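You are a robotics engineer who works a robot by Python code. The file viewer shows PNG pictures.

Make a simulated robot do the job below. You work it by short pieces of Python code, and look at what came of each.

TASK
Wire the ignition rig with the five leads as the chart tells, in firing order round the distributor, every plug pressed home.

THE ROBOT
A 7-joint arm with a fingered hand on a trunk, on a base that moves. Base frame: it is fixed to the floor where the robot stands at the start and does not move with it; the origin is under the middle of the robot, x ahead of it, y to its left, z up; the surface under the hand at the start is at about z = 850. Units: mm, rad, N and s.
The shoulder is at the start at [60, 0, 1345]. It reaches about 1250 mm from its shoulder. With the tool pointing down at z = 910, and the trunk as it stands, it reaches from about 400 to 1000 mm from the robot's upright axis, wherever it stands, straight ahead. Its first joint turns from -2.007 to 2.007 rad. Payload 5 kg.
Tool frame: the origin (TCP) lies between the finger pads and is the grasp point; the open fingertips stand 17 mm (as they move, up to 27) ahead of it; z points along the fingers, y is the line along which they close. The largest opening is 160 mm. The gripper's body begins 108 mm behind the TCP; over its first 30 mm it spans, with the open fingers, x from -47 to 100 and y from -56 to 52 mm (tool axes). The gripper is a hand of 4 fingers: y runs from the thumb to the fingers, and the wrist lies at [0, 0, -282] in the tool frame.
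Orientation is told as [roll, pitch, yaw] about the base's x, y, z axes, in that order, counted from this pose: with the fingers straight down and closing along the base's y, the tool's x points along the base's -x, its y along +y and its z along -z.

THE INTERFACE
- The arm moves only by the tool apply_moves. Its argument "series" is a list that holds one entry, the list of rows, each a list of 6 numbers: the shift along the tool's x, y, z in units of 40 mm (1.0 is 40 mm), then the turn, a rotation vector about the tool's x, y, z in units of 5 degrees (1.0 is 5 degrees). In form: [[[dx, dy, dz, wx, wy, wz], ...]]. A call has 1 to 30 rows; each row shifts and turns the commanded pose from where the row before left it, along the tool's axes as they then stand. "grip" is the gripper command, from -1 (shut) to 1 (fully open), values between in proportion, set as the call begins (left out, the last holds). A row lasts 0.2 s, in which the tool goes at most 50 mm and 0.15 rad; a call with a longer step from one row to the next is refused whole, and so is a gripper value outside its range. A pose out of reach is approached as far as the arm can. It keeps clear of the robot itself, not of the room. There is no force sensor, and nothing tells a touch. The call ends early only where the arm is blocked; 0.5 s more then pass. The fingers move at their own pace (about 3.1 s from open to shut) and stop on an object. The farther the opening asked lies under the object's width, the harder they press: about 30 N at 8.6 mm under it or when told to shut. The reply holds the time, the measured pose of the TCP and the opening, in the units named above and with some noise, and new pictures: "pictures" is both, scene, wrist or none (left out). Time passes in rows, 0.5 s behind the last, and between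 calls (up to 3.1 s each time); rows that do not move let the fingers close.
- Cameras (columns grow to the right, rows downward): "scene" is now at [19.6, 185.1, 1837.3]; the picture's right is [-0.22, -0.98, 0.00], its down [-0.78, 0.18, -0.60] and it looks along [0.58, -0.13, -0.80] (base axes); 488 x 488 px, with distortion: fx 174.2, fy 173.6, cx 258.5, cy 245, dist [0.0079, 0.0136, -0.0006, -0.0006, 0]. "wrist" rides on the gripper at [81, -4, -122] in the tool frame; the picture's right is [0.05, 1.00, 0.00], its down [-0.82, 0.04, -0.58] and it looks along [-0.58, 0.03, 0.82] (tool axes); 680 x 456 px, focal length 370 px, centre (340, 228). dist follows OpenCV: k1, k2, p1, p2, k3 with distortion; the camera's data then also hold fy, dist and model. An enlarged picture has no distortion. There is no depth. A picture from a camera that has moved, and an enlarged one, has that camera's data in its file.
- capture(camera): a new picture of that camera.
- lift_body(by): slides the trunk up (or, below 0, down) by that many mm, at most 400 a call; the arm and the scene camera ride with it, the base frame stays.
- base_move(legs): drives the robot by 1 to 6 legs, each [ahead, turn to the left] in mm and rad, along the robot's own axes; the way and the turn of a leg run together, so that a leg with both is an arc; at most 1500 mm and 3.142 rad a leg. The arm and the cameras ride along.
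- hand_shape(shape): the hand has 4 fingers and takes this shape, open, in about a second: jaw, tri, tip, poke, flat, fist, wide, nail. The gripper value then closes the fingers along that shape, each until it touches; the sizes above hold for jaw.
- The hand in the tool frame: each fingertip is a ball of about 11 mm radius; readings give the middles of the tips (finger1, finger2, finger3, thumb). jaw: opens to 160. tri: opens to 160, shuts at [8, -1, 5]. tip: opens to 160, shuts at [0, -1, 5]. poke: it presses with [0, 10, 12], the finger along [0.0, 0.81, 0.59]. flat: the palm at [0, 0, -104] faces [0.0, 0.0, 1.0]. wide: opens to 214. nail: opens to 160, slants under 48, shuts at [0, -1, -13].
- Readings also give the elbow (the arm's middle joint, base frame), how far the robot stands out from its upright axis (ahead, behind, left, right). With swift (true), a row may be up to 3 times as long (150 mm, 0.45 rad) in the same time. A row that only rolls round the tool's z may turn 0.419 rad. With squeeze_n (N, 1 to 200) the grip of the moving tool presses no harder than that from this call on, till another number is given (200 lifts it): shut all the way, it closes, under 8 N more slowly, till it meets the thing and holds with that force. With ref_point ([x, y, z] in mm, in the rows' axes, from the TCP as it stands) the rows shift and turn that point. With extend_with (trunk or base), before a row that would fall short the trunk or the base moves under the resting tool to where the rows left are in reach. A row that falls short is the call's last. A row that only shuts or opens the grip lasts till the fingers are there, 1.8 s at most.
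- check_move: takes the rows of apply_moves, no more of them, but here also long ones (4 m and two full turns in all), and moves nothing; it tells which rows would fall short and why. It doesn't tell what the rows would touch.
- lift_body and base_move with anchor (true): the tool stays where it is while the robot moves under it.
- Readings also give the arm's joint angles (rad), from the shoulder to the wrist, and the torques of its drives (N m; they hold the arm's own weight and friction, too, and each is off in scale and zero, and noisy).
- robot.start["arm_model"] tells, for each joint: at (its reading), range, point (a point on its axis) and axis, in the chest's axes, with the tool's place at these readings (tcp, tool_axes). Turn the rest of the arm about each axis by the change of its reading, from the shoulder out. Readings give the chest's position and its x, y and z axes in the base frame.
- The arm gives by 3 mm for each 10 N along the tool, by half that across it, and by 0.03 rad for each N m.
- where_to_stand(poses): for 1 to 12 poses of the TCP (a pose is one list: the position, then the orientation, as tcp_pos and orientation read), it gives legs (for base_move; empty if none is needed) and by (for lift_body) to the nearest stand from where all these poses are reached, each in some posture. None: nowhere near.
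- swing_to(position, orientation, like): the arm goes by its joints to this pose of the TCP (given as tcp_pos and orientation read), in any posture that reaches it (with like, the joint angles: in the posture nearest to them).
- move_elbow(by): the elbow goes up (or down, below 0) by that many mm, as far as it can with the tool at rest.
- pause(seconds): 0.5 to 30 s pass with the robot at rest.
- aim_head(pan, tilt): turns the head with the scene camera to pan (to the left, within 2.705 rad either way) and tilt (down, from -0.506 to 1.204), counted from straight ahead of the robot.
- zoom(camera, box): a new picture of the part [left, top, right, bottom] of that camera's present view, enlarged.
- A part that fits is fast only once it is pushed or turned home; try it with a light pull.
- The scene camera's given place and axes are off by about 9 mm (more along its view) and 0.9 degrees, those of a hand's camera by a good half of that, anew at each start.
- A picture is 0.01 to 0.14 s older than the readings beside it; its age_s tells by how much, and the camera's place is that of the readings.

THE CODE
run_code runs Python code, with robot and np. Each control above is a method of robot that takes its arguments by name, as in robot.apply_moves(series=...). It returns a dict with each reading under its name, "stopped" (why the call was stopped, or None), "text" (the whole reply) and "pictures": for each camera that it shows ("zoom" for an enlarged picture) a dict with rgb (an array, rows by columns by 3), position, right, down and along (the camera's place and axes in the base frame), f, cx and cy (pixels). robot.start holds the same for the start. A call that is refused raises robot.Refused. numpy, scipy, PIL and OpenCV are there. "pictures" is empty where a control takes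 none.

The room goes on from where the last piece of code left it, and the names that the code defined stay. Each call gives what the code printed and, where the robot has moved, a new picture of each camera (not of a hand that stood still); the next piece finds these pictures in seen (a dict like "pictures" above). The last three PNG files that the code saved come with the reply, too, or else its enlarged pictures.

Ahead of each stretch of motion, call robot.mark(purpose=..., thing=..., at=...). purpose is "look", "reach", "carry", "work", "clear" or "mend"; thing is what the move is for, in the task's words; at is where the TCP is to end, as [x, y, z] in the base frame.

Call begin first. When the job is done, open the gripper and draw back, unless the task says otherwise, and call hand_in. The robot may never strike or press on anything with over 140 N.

Request:
begin()

```text
The code runs in /workdir/runs/start0.
clock: 0.0
tcp_pos: [664.3, -193.1, 1145.8]
orientation: [0.002, 0.0, 0.0]
grip_width: 159.9
shape: jaw
fingertips: [[29.9, 90.1, 7.8], [0.0, 90.2, 6.4], [-30.1, 90.0, 7.4], [-0.1, -91.8, 4.1]]
joint angles: [0.578, 0.579, 0.342, 1.869, -0.276, 0.738, -1.653]
joint torques: [-0.23, -39.46, 2.85, -13.6, -0.08, -0.08, -0.18]
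elbow: [329.0, -157.9, 1742.3]
trunk travel left (down, up): [-700.0, 290.0]
robot x, y, heading: [-0.9, 3.5, -0.002]
stands out: [722.0, 310.0, 350.0, 350.0]
chest position: [-0.5, -0.6, 1344.5]
chest axes: [[1.0, 0.0, -0.0001], [0.0, 1.0, 0.0], [0.0001, 0.0, 1.0]]
head pan, tilt: [-0.222, 0.932]
at 0 s; pictures: scene, wrist
```

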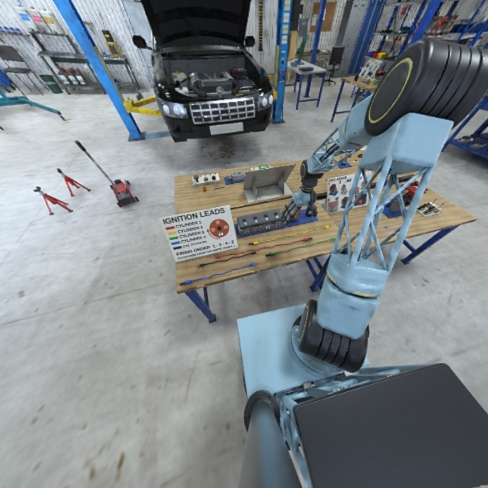

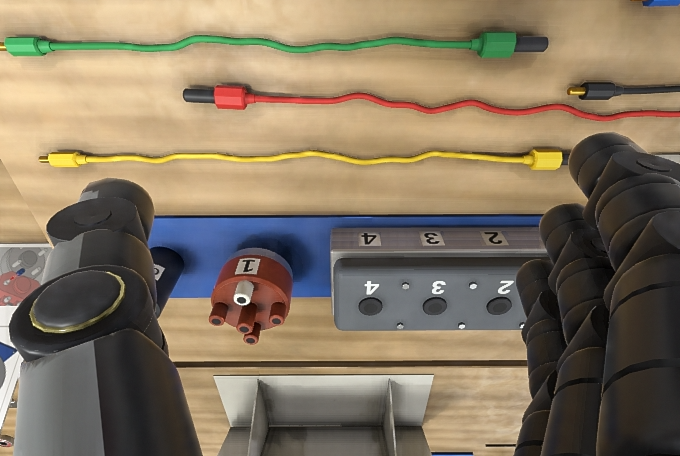

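```python
print(robot.start.keys())
print({k:v for k,v in robot.start.items() if k not in ('pictures',)})
for c,p in robot.start['pictures'].items():
    print(c,{k:v for k,v in p.items() if k!='rgb'})
from PIL import Image
def sv(p,name):
    Image.fromarray(p['rgb']).save(name)
z1=robot.zoom(camera='scene',box=[155,195,245,285])['pictures']['zoom']; sv(z1,'z1.png')
z2=robot.zoom(camera='scene',box=[230,185,330,285])['pictures']['zoom']; sv(z2,'z2.png')
z3=robot.zoom(camera='scene',box=[165,150,365,310])['pictures']['zoom']; sv(z3,'z3.png')
print({k:v for k,v in z1.items() if k!='rgb'}, z1['rgb'].shape)
```

```text
dict_keys(['stopped', 'text', 'clock', 'tcp_pos', 'orientation', 'grip_width', 'shape', 'fingertips', 'joint angles', 'joint torques', 'elbow', 'trunk travel left (down, up)', 'robot x, y, heading', 'stands out', 'chest position', 'chest axes', 'head pan, tilt', 'pictures', 'arm_model'])
{'stopped': None, 'text': 'clock: 0.0\ntcp_pos: [664.3, -193.1, 1145.8]\norientation: [0.002, 0.0, 0.0]\ngrip_width: 159.9\nshape: jaw\nfingertips: [[29.9, 90.1, 7.8], [0.0, 90.2, 6.4], [-30.1, 90.0, 7.4], [-0.1, -91.8, 4.1]]\njoint angles: [0.578, 0.579, 0.342, 1.869, -0.276, 0.738, -1.653]\njoint torques: [-0.23, -39.46, 2.85, -13.6, -0.08, -0.08, -0.18]\nelbow: [329.0, -157.9, 1742.3]\ntrunk travel left (down, up): [-700.0, 290.0]\nrobot x, y, heading: [-0.9, 3.5, -0.002]\nstands out: [722.0, 310.0, 350.0, 350.0]\nchest position: [-0.5, -0.6, 1344.5]\nchest axes: [[1.0, 0.0, -0.0001], [0.0, 1.0, 0.0], [0.0001, 0.0, 1.0]]\nhead pan, tilt: [-0.222, 0.932]', 'clock': 0.0, 'tcp_pos': [664.3, -193.1, 1145.8], 'orientation': [0.002, 0.0, 0.0], 'grip_width': 159.9, 'shape': 'jaw', 'fingertips': [[29.9, 90.1, 7.8], [0.0, 90.2, 6.4], [-30.1, 90.0, 7.4], [-0.1, -91.8, 4.1]], 'joint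 angles': [0.578, 0.579, 0.342, 1.869, -0.276, 0.738, -1.653], 'joint torques': [-0.23, -39.46, 2.85, -13.6, -0.08, -0.08, -0.18], 'elbow': [329.0, -157.9, 1742.3], 'trunk travel left (down, up)': [-700.0, 290.0], 'robot x, y, heading': [-0.9, 3.5, -0.002], 'stands out': [722.0, 310.0, 350.0, 350.0], 'chest position': [-0.5, -0.6, 1344.5], 'chest axes': [[1.0, 0.0, -0.0001], [0.0, 1.0, 0.0], [0.0001, 0.0, 1.0]], 'head pan, tilt': [-0.222, 0.932], 'arm_model': {'at': [0.5777, 0.57962, 0.34296, 1.86995, -0.27559, 0.7381, -1.6523], 'range': [[-1.95477, 1.95477], [-0.31416, 2.70526], [-2.56563, 2.56563], [0.03491, 2.56563], [-2.86234, 2.86234], [-2.00713, 2.00713], [-3.00197, 3.00197]], 'point': [[59.9, 0.0, -99.9], [59.9, 0.0, 0.1], [128.6, -44.8, 125.4], [325.3, -155.7, 395.5], [454.0, -177.9, 314.4], [664.3, -194.8, 82.8], [664.3, -194.8, 12.8]], 'axis': [[0.0001, 0.0, -1.0], [0.5462, 0.8377, 0.0], [0.4587, -0.2991, 0.8367], [0.2787, 0.9426, 0.1841], [0.6711, -0.054, -0.7394], [0.0813, 0.9967, 0.001], [0.0006, 0.0009, -1.0]], 'slides': [False, False, False, False, False, False, False], 'tcp': [664.4, -194.6, -199.0], 'tool_axes': [[-1.0, -0.0001, -0.0006], [-0.0001, 1.0, 0.0009], [0.0006, 0.0009, -1.0]]}}
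scene {'position': array([  19.6,  185.1, 1837.3]), 'right': array([-0.2207, -0.9753,  0.    ]), 'down': array([-0.7828,  0.1771, -0.5966]), 'along': array([ 0.5819, -0.1316, -0.8025]), 'f': 174.2, 'cx': 258.5, 'cy': 245.0, 'fy': 173.6, 'dist': array([ 0.0079,  0.0136, -0.0006, -0.0006,  0.    ]), 'model': 'radial', 'age_s': 0.111}
wrist {'position': array([ 582.6, -199. , 1267.9]), 'right': array([-0.0515,  0.9987,  0.0013]), 'down': array([0.8153, 0.0413, 0.5775]), 'along': array([ 0.5766,  0.0308, -0.8164]), 'f': 370.3, 'cx': 340.0, 'cy': 228.0, 'age_s': 0.104}
{'position': array([  19.6,  185.1, 1837.3]), 'right': array([-0.2207, -0.9753,  0.    ]), 'down': array([-0.7828,  0.1771, -0.5966]), 'along': array([ 0.5819, -0.1316, -0.8025]), 'f': 942.6, 'cx': 558.9, 'cy': 271.0, 'age_s': 0.111} (488, 488, 3)
at 0 s; pictures: z1.png, z2.png, z3.png
```

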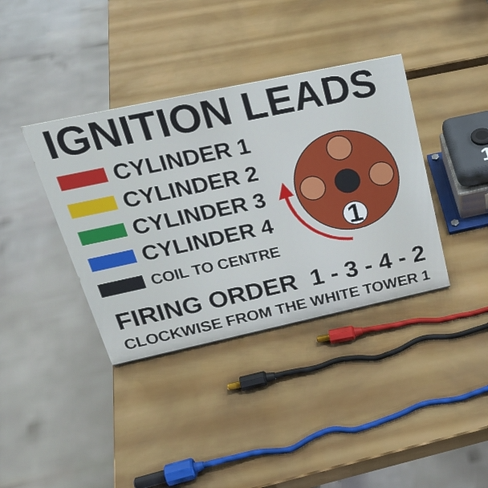

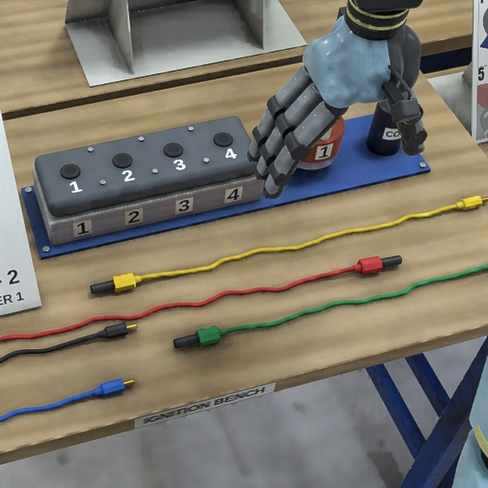

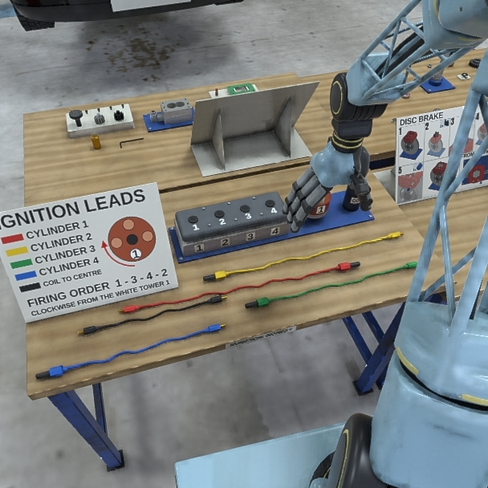

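```python
z1=robot.zoom(camera='wrist',box=[130,220,330,354])['pictures']['zoom']; sv(z1,'z1.png')
z2=robot.zoom(camera='wrist',box=[320,190,560,350])['pictures']['zoom']; sv(z2,'z2.png')
z3=robot.zoom(camera='wrist',box=[440,10,680,170])['pictures']['zoom']; sv(z3,'z3.png')
print({k:v for k,v in z1.items() if k!='rgb'}, z1['rgb'].shape)
```

```text
{'position': array([ 582.6, -199. , 1267.9]), 'right': array([-0.0515,  0.9987,  0.0013]), 'down': array([0.8153, 0.0413, 0.5775]), 'along': array([ 0.5766,  0.0308, -0.8164]), 'f': 1259.2, 'cx': 714.0, 'cy': 27.4, 'age_s': 0.104} (456, 680, 3)
at 0 s; pictures: z1.png, z2.png, z3.png
```

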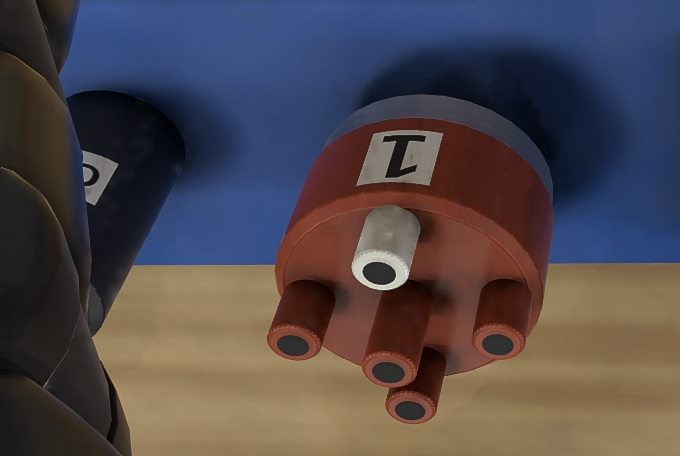

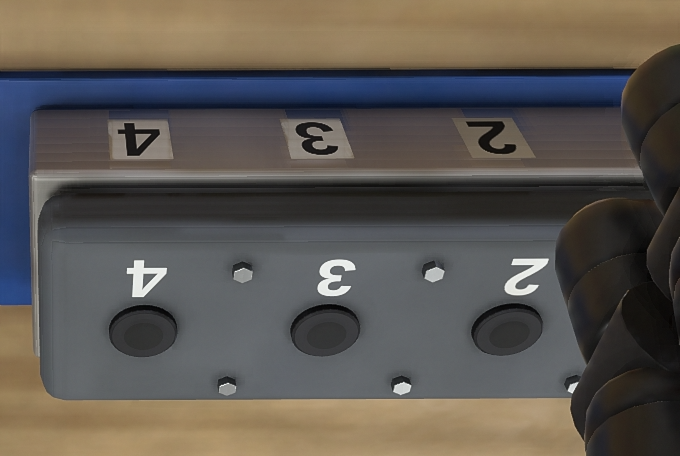

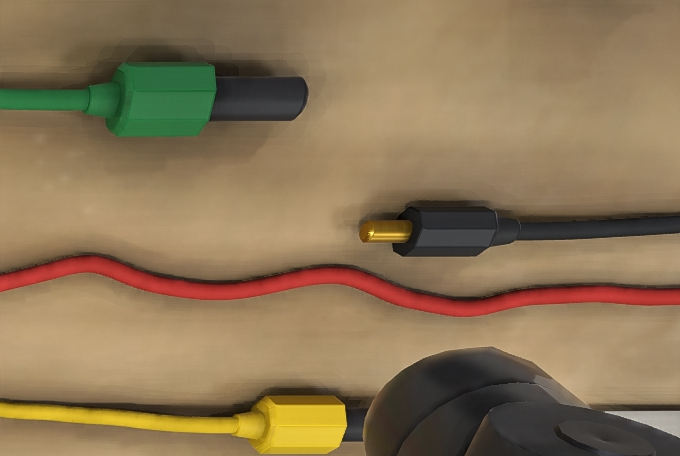

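```python
import cv2
def zm(cam,box,name=None):
    p=robot.zoom(camera=cam,box=[float(b) for b in box])['pictures']['zoom']
    if name: sv(p,name)
    return p
def ray(p,u,v):
    if 'dist' in p:
        K=np.array([[p['f'],0,p['cx']],[0,p['fy'],p['cy']],[0,0,1]])
        x,y=cv2.undistortPoints(np.array([[[u,v]]],float),K,np.array(p['dist']))[0,0]
    else:
        x,y=(u-p['cx'])/p['f'],(v-p['cy'])/p['f']
    d=np.array(p['along'])+x*np.array(p['right'])+y*np.array(p['down'])
    return np.array(p['position'],float),d/np.linalg.norm(d)
def onz(p,u,v,z):
    o,d=ray(p,u,v); return o+d*(z-o[2])/d[2]
def proj(p,X):
    q=np.array(X,float)-p['position']
    return np.array([p['cx']+p['f']*q@p['right']/(q@p['along']),p['cy']+p['f']*q@p['down']/(q@p['along'])])
def tri(obs):
    A=np.zeros((3,3));b=np.zeros(3);rs=[]
    for p,u,v in obs:
        o,d=ray(p,u,v);M=np.eye(3)-np.outer(d,d);A+=M;b+=M@o;rs.append((o,M))
    X=np.linalg.solve(A,b)
    return X,[np.linalg.norm(M@(X-o)) for o,M in rs]
np.set_printoptions(precision=2,suppress=True,linewidth=160)
W0=robot.start['pictures']['wrist'];S0=robot.start['pictures']['scene']
wa=zm('wrist',[0,20,230,174],'z1.png')
sa=zm('scene',[172,240,232,300],'z2.png')
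sb=zm('scene',[290,195,360,265],'z3.png')
```

```text
at 0 s; pictures: z1.png, z2.png, z3.png
```

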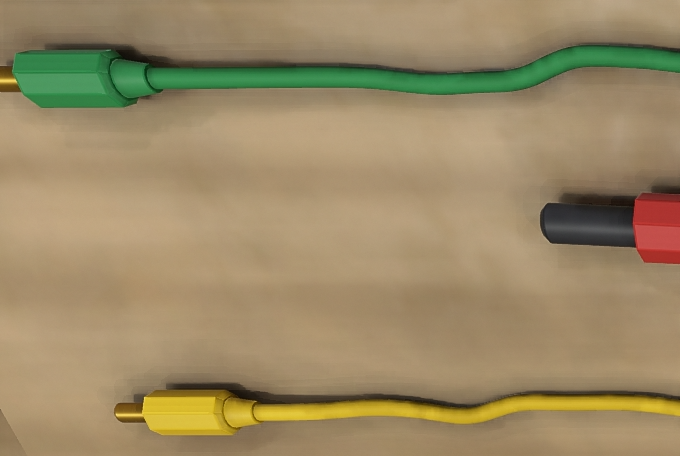

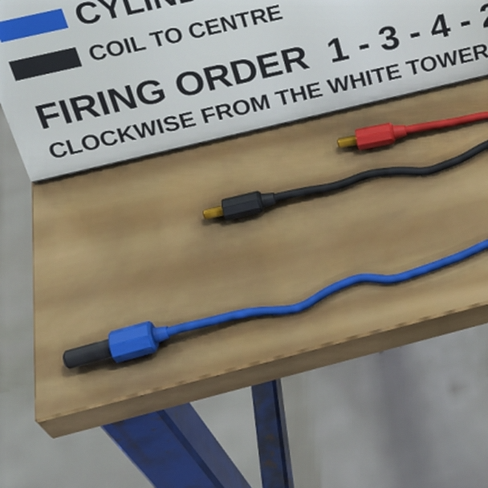

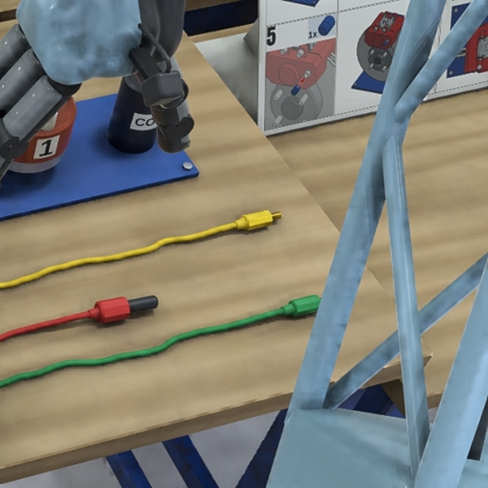

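```python
sc=zm('scene',[230,185,330,285])
pairs={'red boot tip':((184,95),(401,259)),'green boot tip':((548,44),(175,344)),'black pin R':((568,91),(136,326)),
'yel pin':((39,159),(487,198)),'well4':((371,306),(224,139)),'well3':((435,305),(174,149)),'well2':((499,305),(122,160)),
'lab4':((370,239),(233,195)),'lab3':((432,239),(184,206)),'lab2':((494,238),(134,217)),'lab1d':((248,266),(324,152))}
for k,(a,b) in pairs.items():
    X,r=tri([(W0,*a),(sc,*b)]);print(k,X,np.round(r,1))
print()
for k,(u,v) in {'red boot tip':(184,95),'red hex a':(214,97),'red hex b':(246,98),'green boot tip':(548,44),'g hex a':(516,44),'g hex b':(480,44),'g pin hex a':(6,45),'g pin hex b':(40,46),'y pin':(39,159),'y hex a':(49,159),'y hex b':(78,159),'yb hex b':(533,159),'yb hex a':(562,159),'blk pin':(568,91),'blk a':(584,91),'blk b':(614,91)}.items():
    print(k,onz(W0,u,v,860))
print()
for k,(u,v) in {'blue boot tip':(64,359),'blue a':(112,346),'blue b':(155,336),'blk pin':(203,214),'blk a':(222,209),'blk b':(262,201),'red pin':(338,144),'red a':(357,139),'red b':(394,132),'table corner':(36,419)}.items():
    print(k,onz(sa,u,v,860))
for k,(u,v) in {'blue pin':(134,382),'blue a':(123,385),'blue b':(101,390),'yel boot':(91,291),'well1':(70,171),'plate corner':(430,170),'plate corner2':(40,257)}.items():
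    print(k,onz(sc,u,v,860))
```

```text
red boot tip [ 703.08 -362.68  860.93] [2.9 2.9]
green boot tip [629.2    1.81 872.48] [5.6 5.6]
black pin R [674.09  44.89 864.64] [4.3 4.3]
yel pin [ 788.57 -547.18  859.43] [0.1 0.1]
well4 [ 908.11 -144.73  961.01] [2.2 2.2]
well3 [906.87 -67.63 957.53] [1.8 1.8]
well2 [906.22  11.45 953.59] [2.4 2.4]
lab4 [ 855.32 -147.64  896.13] [4. 4.]
lab3 [851.63 -69.98 894.98] [4.5 4.5]
lab2 [847.18   7.84 894.02] [4.2 4.2]
lab1d [ 869.83 -291.16  940.19] [3. 3.]

red boot tip [ 704.24 -360.18  860.  ]
red hex a [ 704.71 -328.28  860.  ]
red hex b [ 704.01 -293.91  860.  ]
green boot tip [635.34  12.33 860.  ]
g hex a [636.98 -19.62 860.  ]
g hex b [638.82 -55.55 860.  ]
g pin hex a [ 664.01 -528.29  860.  ]
g pin hex b [ 663.2  -494.79  860.  ]
y pin [ 788.32 -546.77  860.  ]
y hex a [ 787.71 -534.89  860.  ]
y hex b [ 785.96 -500.43  860.  ]
yb hex b [758.35  41.16 860.  ]
yb hex a [756.59  75.74 860.  ]
blk pin [679.    50.85 860.  ]
blk a [678.13  67.96 860.  ]
blk b [676.48 100.06 860.  ]

blue boot tip [546.24 547.71 860.  ]
blue a [549.03 513.35 860.  ]
blue b [550.2  482.22 860.  ]
blk pin [648.56 445.63 860.  ]
blk a [649.86 430.87 860.  ]
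blk b [650.26 399.67 860.  ]
red pin [691.   336.88 860.  ]
red a [692.45 321.33 860.  ]
red b [692.6  291.09 860.  ]
table corner [503.02 565.45 860.  ]
blue pin [584.98  64.89 860.  ]
blue a [583.71  80.15 860.  ]
blue b [582.68 110.14 860.  ]
yel boot [746.3   92.43 860.  ]
well1 [990.43  80.28 860.  ]
plate corner [ 864.75 -485.3   860.  ]
plate corner2 [824.83 154.42 860.  ]
at 0 s; pictures: 011_zoom.png
```

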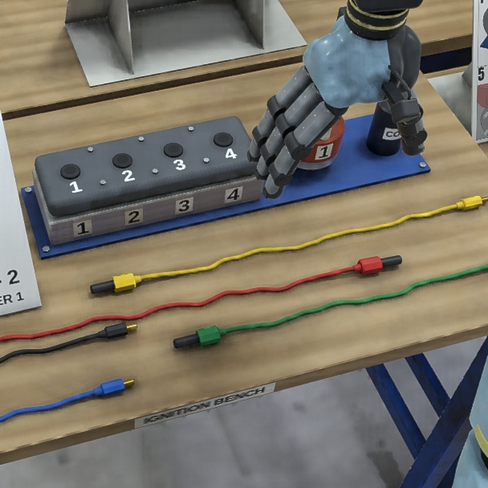

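```python
from scipy.spatial.transform import Rotation as Rot
r=robot.capture(camera='wrist'); print(r.keys()); print(r['text'])
ps=[robot.capture(camera='wrist')['pictures']['wrist'] for i in range(8)]
for p in ps: print(p['position'],np.round(p['right'],4).tolist(),np.round(p['along'],4).tolist(),p['age_s'])
R0=np.diag([-1.,1,-1])
def R_of(o): return Rot.from_euler('xyz',o).as_matrix()@R0
def o_of(R): return Rot.from_matrix(R@R0.T).as_euler('xyz')
AM=robot.start['arm_model']
q_at=np.array(AM['at']);PT=np.array(AM['point']);AX=np.array(AM['axis']);AX/=np.linalg.norm(AX,axis=1)[:,None]
RNG=np.array(AM['range']);T0p=np.array(AM['tcp']);T0R=np.array(AM['tool_axes']).T
def fk(q,chest=np.array([0,0,1344.5]),full=False):
    R=np.eye(3);t=np.zeros(3);pts=[];axs=[]
    for i in range(7):
        pts.append(R@PT[i]+t+chest);axs.append(R@AX[i])
        Ri=Rot.from_rotvec(AX[i]*(q[i]-q_at[i])).as_matrix()
        t=t+R@(PT[i]-Ri@PT[i]);R=R@Ri
    p=R@T0p+t+chest;Rt=R@T0R
    return (p,Rt,np.array(pts),np.array(axs)) if full else (p,Rt)
print(fk(np.array(robot.start['joint angles'])))
c=robot.check_move(series=[[[0,0,1,0,0,0],[0,0,0,0,0,18]]]);print(c)
```

```text
dict_keys(['stopped', 'text', 'taken', 'pictures'])
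taken
[ 582.6 -199.  1267.9] [-0.0515, 0.9987, 0.0013] [0.5766, 0.0308, -0.8164] 0.104
[ 582.6 -199.  1267.9] [-0.0515, 0.9987, 0.0013] [0.5766, 0.0308, -0.8164] 0.104
[ 582.6 -199.  1267.9] [-0.0515, 0.9987, 0.0013] [0.5766, 0.0308, -0.8164] 0.104
[ 582.6 -199.  1267.9] [-0.0515, 0.9987, 0.0013] [0.5766, 0.0308, -0.8164] 0.104
[ 582.6 -199.  1267.9] [-0.0515, 0.9987, 0.0013] [0.5766, 0.0308, -0.8164] 0.104
[ 582.6 -199.  1267.9] [-0.0515, 0.9987, 0.0013] [0.5766, 0.0308, -0.8164] 0.104
[ 582.6 -199.  1267.9] [-0.0515, 0.9987, 0.0013] [0.5766, 0.0308, -0.8164] 0.104
[ 582.6 -199.  1267.9] [-0.0515, 0.9987, 0.0013] [0.5766, 0.0308, -0.8164] 0.104
(array([ 664.78, -195.72, 1146.11]), array([[-1.,  0.,  0.],
       [ 0.,  1., -0.],
       [-0., -0., -1.]]))
{'stopped': None, 'text': 'every row is in reach\nfingertips at the last pose, as now bent (base frame): [[755.0, -165.0, 1099.0], [755.0, -195.0, 1099.0], [755.0, -225.0, 1099.0], [573.0, -195.0, 1102.0]]', 'every row is in reach': '', 'fingertips at the last pose, as now bent (base frame)': [[755.0, -165.0, 1099.0], [755.0, -195.0, 1099.0], [755.0, -225.0, 1099.0], [573.0, -195.0, 1102.0]], 'pictures': {}}
at 0 s; pictures: scene, wrist
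```

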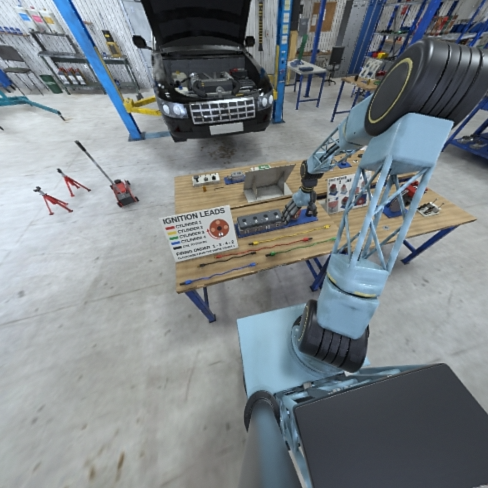

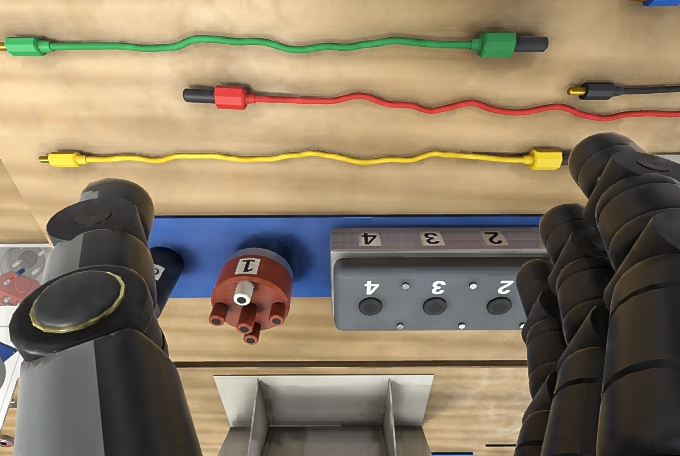

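```python
d2r=np.pi/180
def RR(yaw,pitch,roll=0): return Rot.from_euler('z',yaw*d2r).as_matrix()@Rot.from_euler('y',pitch*d2r).as_matrix()@Rot.from_euler('x',roll*d2r).as_matrix()@R0
from scipy.optimize import least_squares
def ik(p,R,q0,chest=np.array([0,0,1344.5]),w=0.3):
    def f(q):
        a,b=fk(q,chest)
        return np.r_[(a-p),300*Rot.from_matrix(b@R.T).as_rotvec(),w*(q-q0),w*2*q[2]]
    s=least_squares(f,np.clip(q0,RNG[:,0]+1e-3,RNG[:,1]-1e-3),bounds=(RNG[:,0],RNG[:,1]))
    return s.x,np.linalg.norm(s.fun[:6])
q0=np.array(robot.start['joint angles'])
picks={'yel boot':((758,58,862),-90),'yel pin':((787,-518,862),90),'red boot':((704,-311,862),90),'red pin':((700,306,862),-90),
'grn boot':((638,-38,862),-90),'grn pin':((663,-511,862),90),'blk R':((677,84,862),90),'blk L':((660,415,862),-90),'blu pin':((593,95,862),90),'blu boot':((555,498,862),-90)}
rng=np.random.default_rng(0)
def sols(p,R,n=10):
    out=[]
    for i in range(n):
        qq=q0.copy();qq[0]=-np.arctan2(p[1],p[0]);qq[2]=0;qq[4]=rng.uniform(-2.5,2.5);qq[5]=rng.uniform(-1.5,1.5);qq[6]=rng.uniform(-2.8,2.8)
        q,e=ik(np.array(p,float),R,qq,w=0.1)
        if e<1 and not any(np.abs(q-o).max()<1.0 for o in out): out.append(q)
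    return out
for k,(p,yaw) in picks.items():
    print(k,[np.round(q,2).tolist() for q in sols(p,RR(yaw,45),6)])
for k,(p,yaw) in {'w1':((905,88,975),0),'w4':((908,-145,975),0),'d':((915,-290,1020),0),'dL':((915,-260,1020),-60),'dR':((915,-320,1020),60),'coil':((915,-410,1020),0)}.items():
    print(k,[np.round(q,2).tolist() for q in sols(p,RR(yaw,-45),6)])
```

```text
yel boot [[0.23, 1.24, 0.05, 1.48, 0.98, 0.91, -1.03], [0.32, 1.25, 0.17, 1.48, -2.29, -0.84, 2.18], [0.76, 1.5, 0.86, 1.48, 2.86, -0.68, 2.93]]
yel pin [[0.35, 1.35, -0.12, 1.19, -1.19, 0.67, -2.5], [-0.05, 1.57, -0.9, 1.19, -2.86, -0.43, -0.22], [0.51, 1.35, 0.17, 1.19, 1.67, -0.83, 0.7]]
red boot [[-0.47, 1.49, -0.88, 1.66, 0.4, 0.32, 3.0], [0.11, 1.19, -0.09, 1.66, -1.38, 0.71, -2.0], [0.25, 1.19, 0.1, 1.66, 1.62, -0.86, 1.16]]
red pin [[-0.28, 1.19, -0.14, 1.67, -1.59, -0.89, 1.96], [-0.09, 1.19, 0.09, 1.67, 1.38, 0.71, -1.15], [-0.86, 2.62, -2.19, 1.67, 0.4, -1.99, -3.0], [0.39, 1.4, 0.75, 1.67, 0.12, 0.3, -0.29]]
grn boot [[0.63, 1.2, 0.3, 1.74, 0.65, 0.72, -1.07], [0.33, 1.17, -0.07, 1.74, -2.08, -0.94, 1.81], [1.0, 1.42, 0.79, 1.74, 2.86, -0.63, 2.79]]
grn pin [[-0.15, 1.52, -0.9, 1.59, 0.76, 0.17, 2.44], [0.46, 1.21, -0.02, 1.59, 1.48, -0.67, 1.08]]
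blk R [[-1.0, 1.45, -0.81, 1.59, -2.86, -0.76, 0.37], [-0.33, 1.22, 0.14, 1.59, -1.02, 1.05, -1.88], [-0.33, 1.22, 0.13, 1.59, 2.12, -1.05, 1.26], [-1.23, 1.89, -1.32, 1.59, 1.1, 1.11, 3.0]]
blk L [[-0.25, 1.18, 0.12, 1.7, 1.57, 0.63, -1.21], [0.29, 1.46, 0.84, 1.7, -0.36, 0.16, 0.24]]
blu pin [[-0.56, 1.16, -0.07, 1.78, -0.85, 0.85, -1.84], [-0.43, 1.16, 0.09, 1.78, 2.14, -0.95, 1.4], [-1.11, 1.4, -0.75, 1.78, -2.86, -0.67, 0.43]]
blu boot [[-0.35, 1.17, 0.23, 1.86, -1.19, -0.54, 1.62], [-0.53, 1.14, 0.02, 1.86, 1.98, 0.71, -1.4]]
w1 [[0.02, 1.0, 0.2, 1.78, 0.43, -0.46, -2.02], [0.15, 1.03, 0.37, 1.78, -2.6, 0.51, 0.89], [0.7, 1.63, 1.28, 1.78, 0.63, -1.05, 3.0]]
w4 [[0.43, 1.02, 0.28, 1.74, -0.07, -0.35, -1.87], [0.93, 1.39, 1.04, 1.74, 0.71, -0.61, 3.0], [0.61, 1.09, 0.53, 1.74, -2.86, 0.37, 0.75]]
d [[0.42, 0.98, 0.0, 1.61, 2.13, 0.34, 2.26], [0.8, 1.07, 0.56, 1.61, 0.17, -0.14, -2.43], [0.16, 1.02, -0.37, 1.61, -1.06, -0.55, -0.61], [0.94, 1.17, 0.79, 1.61, 0.86, -0.23, 3.0]]
dL [[0.11, 1.03, -0.0, 1.47, -1.42, 0.61, 0.58], [-0.32, 1.18, -0.7, 1.47, 2.86, -0.25, 3.0], [0.09, 1.03, -0.04, 1.47, 1.74, -0.59, -2.57]]
dR [[0.93, 1.5, 1.02, 0.85, 2.86, -1.08, -0.02], [0.98, 1.63, 1.37, 0.85, -0.69, 1.16, -3.0], [0.55, 1.3, -0.07, 0.85, 0.92, 1.23, 2.66], [0.51, 1.31, -0.17, 0.85, -2.12, -1.26, -0.51]]
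coil [[0.9, 1.14, 0.56, 1.42, 0.63, 0.05, -3.0], [0.55, 1.05, -0.02, 1.42, 1.67, 0.4, 2.63]]
at 0 s; pictures: none, as the robot has not moved
```

```python
LOG=[]
robot.mark(purpose='reach',thing='yellow lead plug',at=[758,58,862])
r=robot.hand_shape(shape='tip');print(r['text'])
last=r
sh=zm('scene',[270,155,340,225],'z1.png')
```

```text
clock: 0.9
tcp_pos: [664.3, -193.1, 1145.8]
orientation: [0.002, 0.0, 0.0]
grip_width: 159.9
shape: tip
fingertips: [[30.2, 122.7, -13.7], [0.0, 90.2, 6.4], [-29.9, 122.7, -14.2], [-0.2, -92.6, 4.3]]
joint angles: [0.578, 0.579, 0.344, 1.869, -0.276, 0.738, -1.653]
joint torques: [-0.51, -38.69, 3.27, -14.14, 0.0, -0.09, -0.15]
elbow: [329.0, -157.9, 1742.3]
trunk travel left (down, up): [-700.0, 290.0]
robot x, y, heading: [-0.9, 3.5, -0.002]
stands out: [722.0, 310.0, 350.0, 350.0]
chest position: [-0.5, -0.7, 1344.5]
chest axes: [[1.0, 0.0, -0.0001], [0.0, 1.0, 0.0], [0.0001, 0.0, 1.0]]
head pan, tilt: [-0.222, 0.932]
at 1 s; pictures: scene, wrist, z1.png
```

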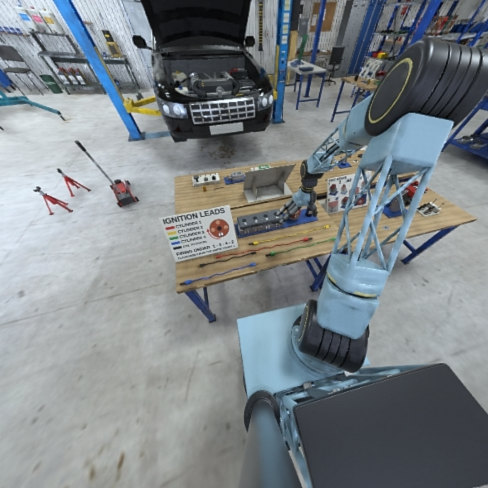

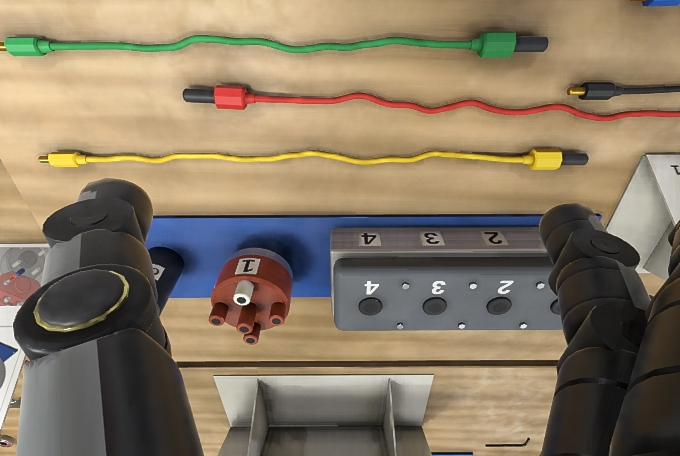

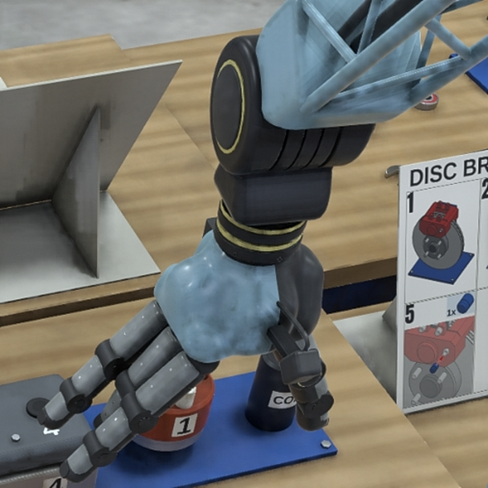

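```python
from scipy.interpolate import PchipInterpolator, CubicSpline
CMD={'p':np.array([664.,-195.,1145.7]),'e':np.array([0.,0.,0.])}   # e = yaw,pitch,roll in deg
def RE(e):
    # roll is about the horizontal heading axis (the plug's axis when it lies on the bench)
    return Rot.from_euler('z',e[0]*d2r).as_matrix()@Rot.from_euler('x',e[2]*d2r).as_matrix()@Rot.from_euler('y',e[1]*d2r).as_matrix()@R0
def path(wps,start=None,v=42,w=0.135,ease=(True,True)):
    st=start or CMD
    P=np.array([np.r_[st['p'],st['e']]]+[np.r_[a,b] for a,b in wps],float)
    seg=[max(np.linalg.norm(P[i+1,:3]-P[i,:3])/v,Rot.from_matrix(RE(P[i,3:]).T@RE(P[i+1,3:])).magnitude()/w,1e-3) for i in range(len(P)-1)]
    t=np.r_[0,np.cumsum(seg)]
    f=PchipInterpolator(t,P) if len(P)>2 else (lambda s: P[0]+np.outer(s/t[-1],P[1]-P[0]))
    s=np.linspace(0,t[-1],600);Q=f(s)
    Rs=Rot.from_matrix(np.array([RE(e) for e in Q[:,3:]]))
    c=np.maximum(np.linalg.norm(np.diff(Q[:,:3],axis=0),axis=1)/v,(Rs[:-1].inv()*Rs[1:]).magnitude()/w)
    C=np.r_[0,np.cumsum(c)];L=C[-1]
    n=1
    while True:
        k=np.ones(n)
        for i,g in enumerate([0.35,0.7]):
            if ease[0] and i<n:k[i]=min(k[i],g)
            if ease[1] and i<n:k[n-1-i]=min(k[n-1-i],g)
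        if k.sum()>=L or L<=0.35*n:break
        n+=1
    u=np.cumsum(k)/k.sum()*L
    out=f(np.interp(u,C,s));out[-1]=P[-1]
    return out
def rows_of(Q,start=None):
    st=start or CMD
    p=st['p'];R=RE(st['e']);rows=[]
    for q in Q:
        Rn=RE(q[3:]);rows.append(np.r_[R.T@(q[:3]-p)/40,Rot.from_matrix(R.T@Rn).as_rotvec()/(5*d2r)].tolist());p=q[:3];R=Rn
    return rows
def chk(wps,v=120,w=0.35):
    Q=path(wps,v=v,w=w,ease=(False,False));c=robot.check_move(series=[rows_of(Q)]);print(len(Q),c['text']);return Q
def go(wps=None,grip=None,Q=None,v=42,w=0.135,ease=(True,True),hold=0,quiet=False,**kw):
    global last
    if Q is None: Q=path(wps,v=v,w=w,ease=ease)
    for i in range(0,len(Q),30):
        rows=rows_of(Q[i:i+30])
        if i+30>=len(Q): rows+= [[0]*6]*min(hold,30-len(rows))
        a=dict(kw)
        if grip is not None:a['grip']=grip
        r=robot.apply_moves(series=[rows],**a);last=r
        e=Q[i:i+30][-1];CMD['p']=e[:3].copy();CMD['e']=e[3:].copy()
        if r['stopped'] or 'short' in r['text']:
            print('STOPPED',r['text']);return r
    if not quiet: rep(r,len(Q))
    return r
def rep(r,n=0):
    Rm=R_of(r['orientation'])
    print('rows',n,'t',r['clock'],'tcp',r['tcp_pos'],'err',np.array(r['tcp_pos'])-CMD['p'],'rot',Rot.from_matrix(Rm@RE(CMD['e']).T).as_rotvec()/d2r,'w',r['grip_width'],'\n q',r['joint angles'],'tq',r['joint torques'],'\n tips',r['fingertips'][1],r['fingertips'][3],'chest',r['chest position'])
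def G(mm): return mm/80-1
Q=chk([((640,-20,1120),(-45,-15,0)),((593,140,960),(-90,-30,0)),((593,97,866),(-90,-30,0)),((600,130,1100),(-90,-30,0)),((750,120,1400),(-90,0,0)),((925,50,1380),(-100,20,0)),((940,-150,1180),(-130,50,0)),((945,-290,1060),(-180,60,0))])
```

```text
18 every row is in reach
fingertips at the last pose, as now bent (base frame): [[948.0, -413.0, 1093.0], [952.0, -380.0, 1057.0], [918.0, -413.0, 1041.0], [949.0, -197.0, 1058.0]]
at 1 s; pictures: scene, wrist
```

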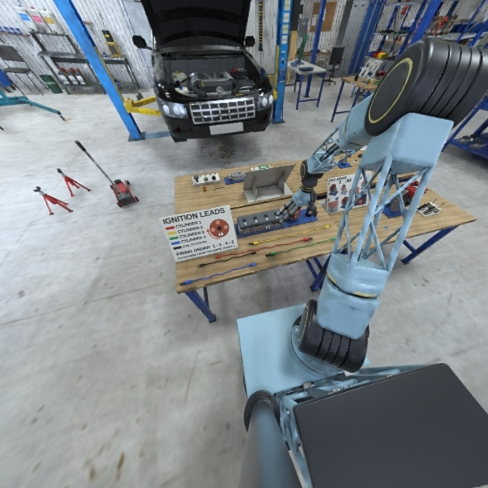

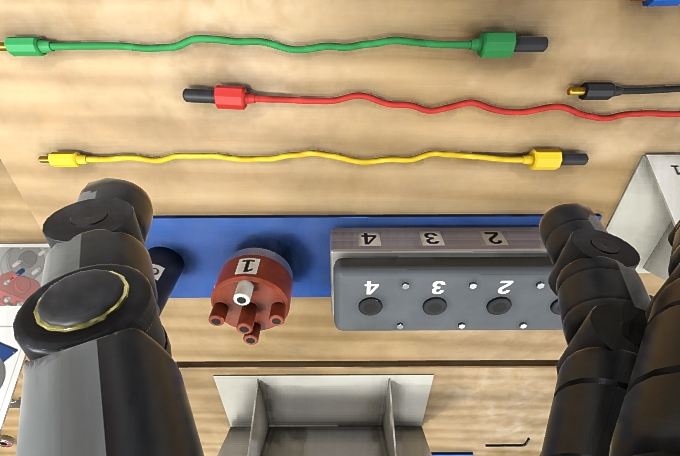

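```python
V={}
def snap(name,k=4):
    p=robot.capture(camera='wrist')['pictures']['wrist']
    W,H=680//k,456//k
    big=np.zeros((456*k,680*k,3),np.uint8)
    for i in range(k):
        for j in range(k):
            z=robot.zoom(camera='wrist',box=[j*W,i*H,(j+1)*W,(i+1)*H])['pictures']['zoom']
            big[i*456:(i+1)*456,j*680:(j+1)*680]=z['rgb']
            if i==0 and j==0: f,cx,cy=z['f'],z['cx'],z['cy']
    d={k2:p[k2] for k2 in ('position','right','down','along')}
    d.update(rgb=big,f=f,cx=cx,cy=cy,small=p['rgb'],tcp=np.array(last['tcp_pos']),ori=np.array(last['orientation']),cp=CMD['p'].copy(),ce=CMD['e'].copy(),tips=np.array(last['fingertips']))
    V[name]=d;return d
def crop(p,c,hw,name,hh=None,scale=None,marks=None,gamma=1.0,grid=50):
    hh=hh or hw
    x0,y0=int(c[0]-hw),int(c[1]-hh)
    im=Image.fromarray(p['rgb']).crop((x0,y0,x0+2*hw,y0+2*hh))
    s=scale or max(1,int(round(900/(2*hw))))
    a=np.array(im.resize((int(2*hw*s),int(2*hh*s)),Image.BICUBIC))
    if gamma!=1: a=(255*(a/255.)**gamma).astype(np.uint8)
    a=np.ascontiguousarray(a)
    if grid:
        for x in range((x0//grid+1)*grid,x0+2*hw,grid):
            X=int((x-x0+0.5)*s);cv2.line(a,(X,0),(X,8),(255,255,0),1);cv2.putText(a,str(x),(X-14,20),0,0.35,(255,255,0),1)
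        for y in range((y0//grid+1)*grid,y0+2*hh,grid):
            Y=int((y-y0+0.5)*s);cv2.line(a,(0,Y),(8,Y),(255,255,0),1);cv2.putText(a,str(y),(10,Y+4),0,0.35,(255,255,0),1)
    for m in (marks or []):
        m=np.atleast_2d(m);pts=((m-[x0,y0]+0.5)*s-0.5)
        if len(pts)==1: cv2.drawMarker(a,tuple(int(round(t)) for t in pts[0]),(0,255,255),cv2.MARKER_CROSS,10,1)
        else: cv2.polylines(a,[np.round(pts*16).astype(np.int32)],False,(0,255,255),1,cv2.LINE_AA,4)
    if name: Image.fromarray(a).save(name)
    return a
a=snap('start');print(a['f'],a['cx'],a['cy'])
robot.mark(purpose='reach',thing='blue lead, pin plug',at=[593,97,866])
go([((630,-10,1110),(-45,-15,0))],grip=G(34))
b=snap('mid1');print(b['position'],b['right'],b['down'],b['along'])
Image.fromarray(b['rgb']).resize((1360,912)).save('z1.png')
sd=zm('scene',[285,180,335,230],'z2.png')
```

```text
1481.4 1360.0 912.0
rows 9 t 3.2 tcp [630.6, -8.6, 1111.0] err [0.6 1.4 1. ] rot [-0.01 -0.01 -0.03] w 47.4 
 q [-0.12, 0.475, -0.047, 2.18, -0.52, 0.36, -0.227] tq [0.73, -34.25, 0.44, -11.84, -0.3, -0.22, -0.17] 
 tips [-0.5, 28.9, 6.1] [-0.4, -42.8, 4.8] chest [-0.5, -0.2, 1344.6]
[ 549.1   64.9 1207.8] [ 0.67  0.74 -0.01] [ 0.48 -0.42  0.77] [ 0.57 -0.52 -0.64]
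at 3 s; pictures: scene, wrist, z1.png, z2.png
```

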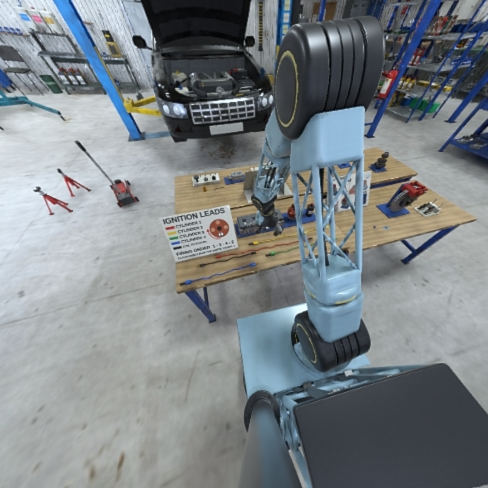

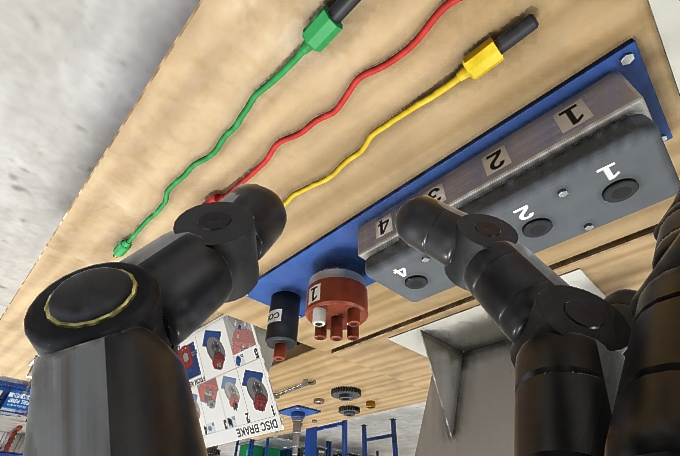

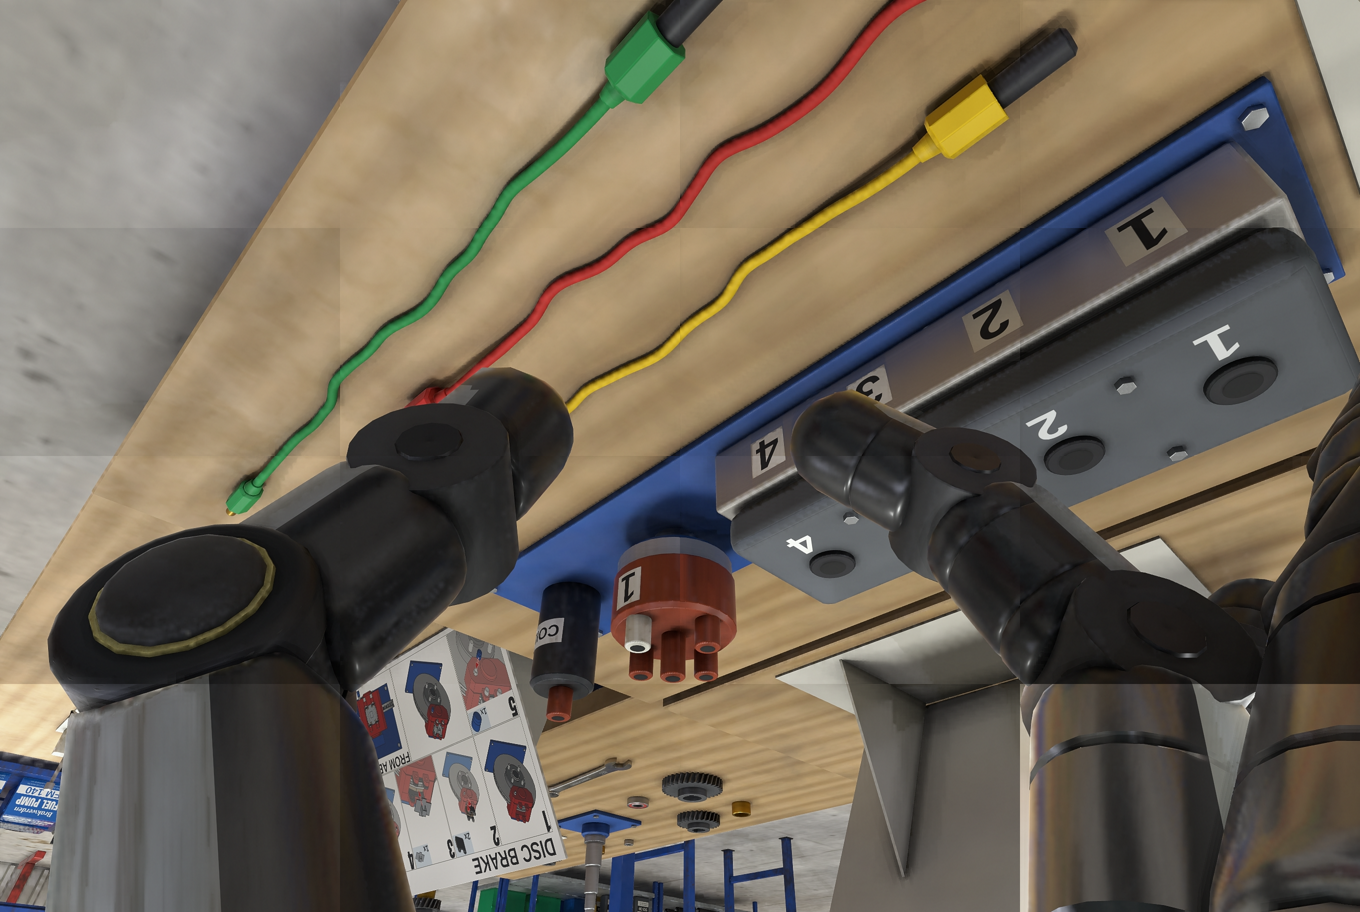

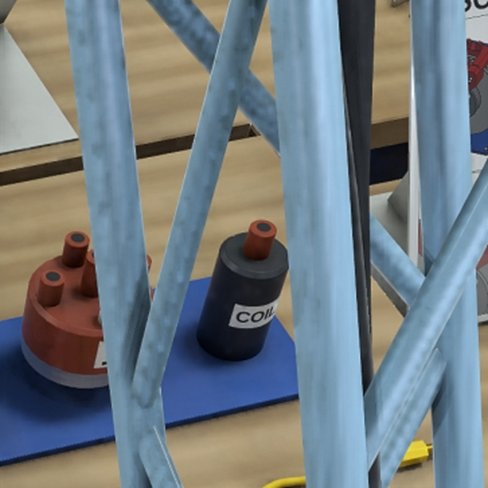

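```python
a=V['start'];b=V['mid1']
crop(a,(1000,1220),220,'z1.png',gamma=0.8)
crop(b,(1270,1290),230,'z2.png',gamma=0.8)
Image.fromarray(a['rgb']).resize((1360,912)).save('z3.png')
def toolcam(d):
    R=RE(d['ce']);return R.T@(d['position']-d['cp']),R.T@np.c_[d['right'],d['down'],d['along']]
def toolcam2(d):
    R=R_of(d['ori']);return R.T@(d['position']-d['tcp']),R.T@np.c_[d['right'],d['down'],d['along']]
np.set_printoptions(precision=4)
for d in (a,b): print(toolcam(d),toolcam2(d))
np.set_printoptions(precision=2)
```

```text
(array([  81.4,   -4. , -122.3]), array([[ 0.0515, -0.8153, -0.5767],
       [ 0.9987,  0.0412,  0.031 ],
       [-0.0015, -0.5775,  0.8164]])) (array([  81.7   ,   -5.6556, -122.2116]), array([[ 0.0515, -0.8153, -0.5767],
       [ 0.9987,  0.0424,  0.0294],
       [ 0.0005, -0.5774,  0.8165]]))
(array([  81.1009,   -4.2426, -122.9809]), array([[ 0.0524, -0.8152, -0.5769],
       [ 0.9986,  0.0414,  0.0322],
       [-0.0024, -0.5777,  0.8162]])) (array([  80.7855,   -5.7228, -121.8839]), array([[ 0.053 , -0.8153, -0.5767],
       [ 0.9986,  0.0417,  0.0327],
       [-0.0025, -0.5775,  0.8163]]))
at 3 s; pictures: z1.png, z2.png, z3.png
```

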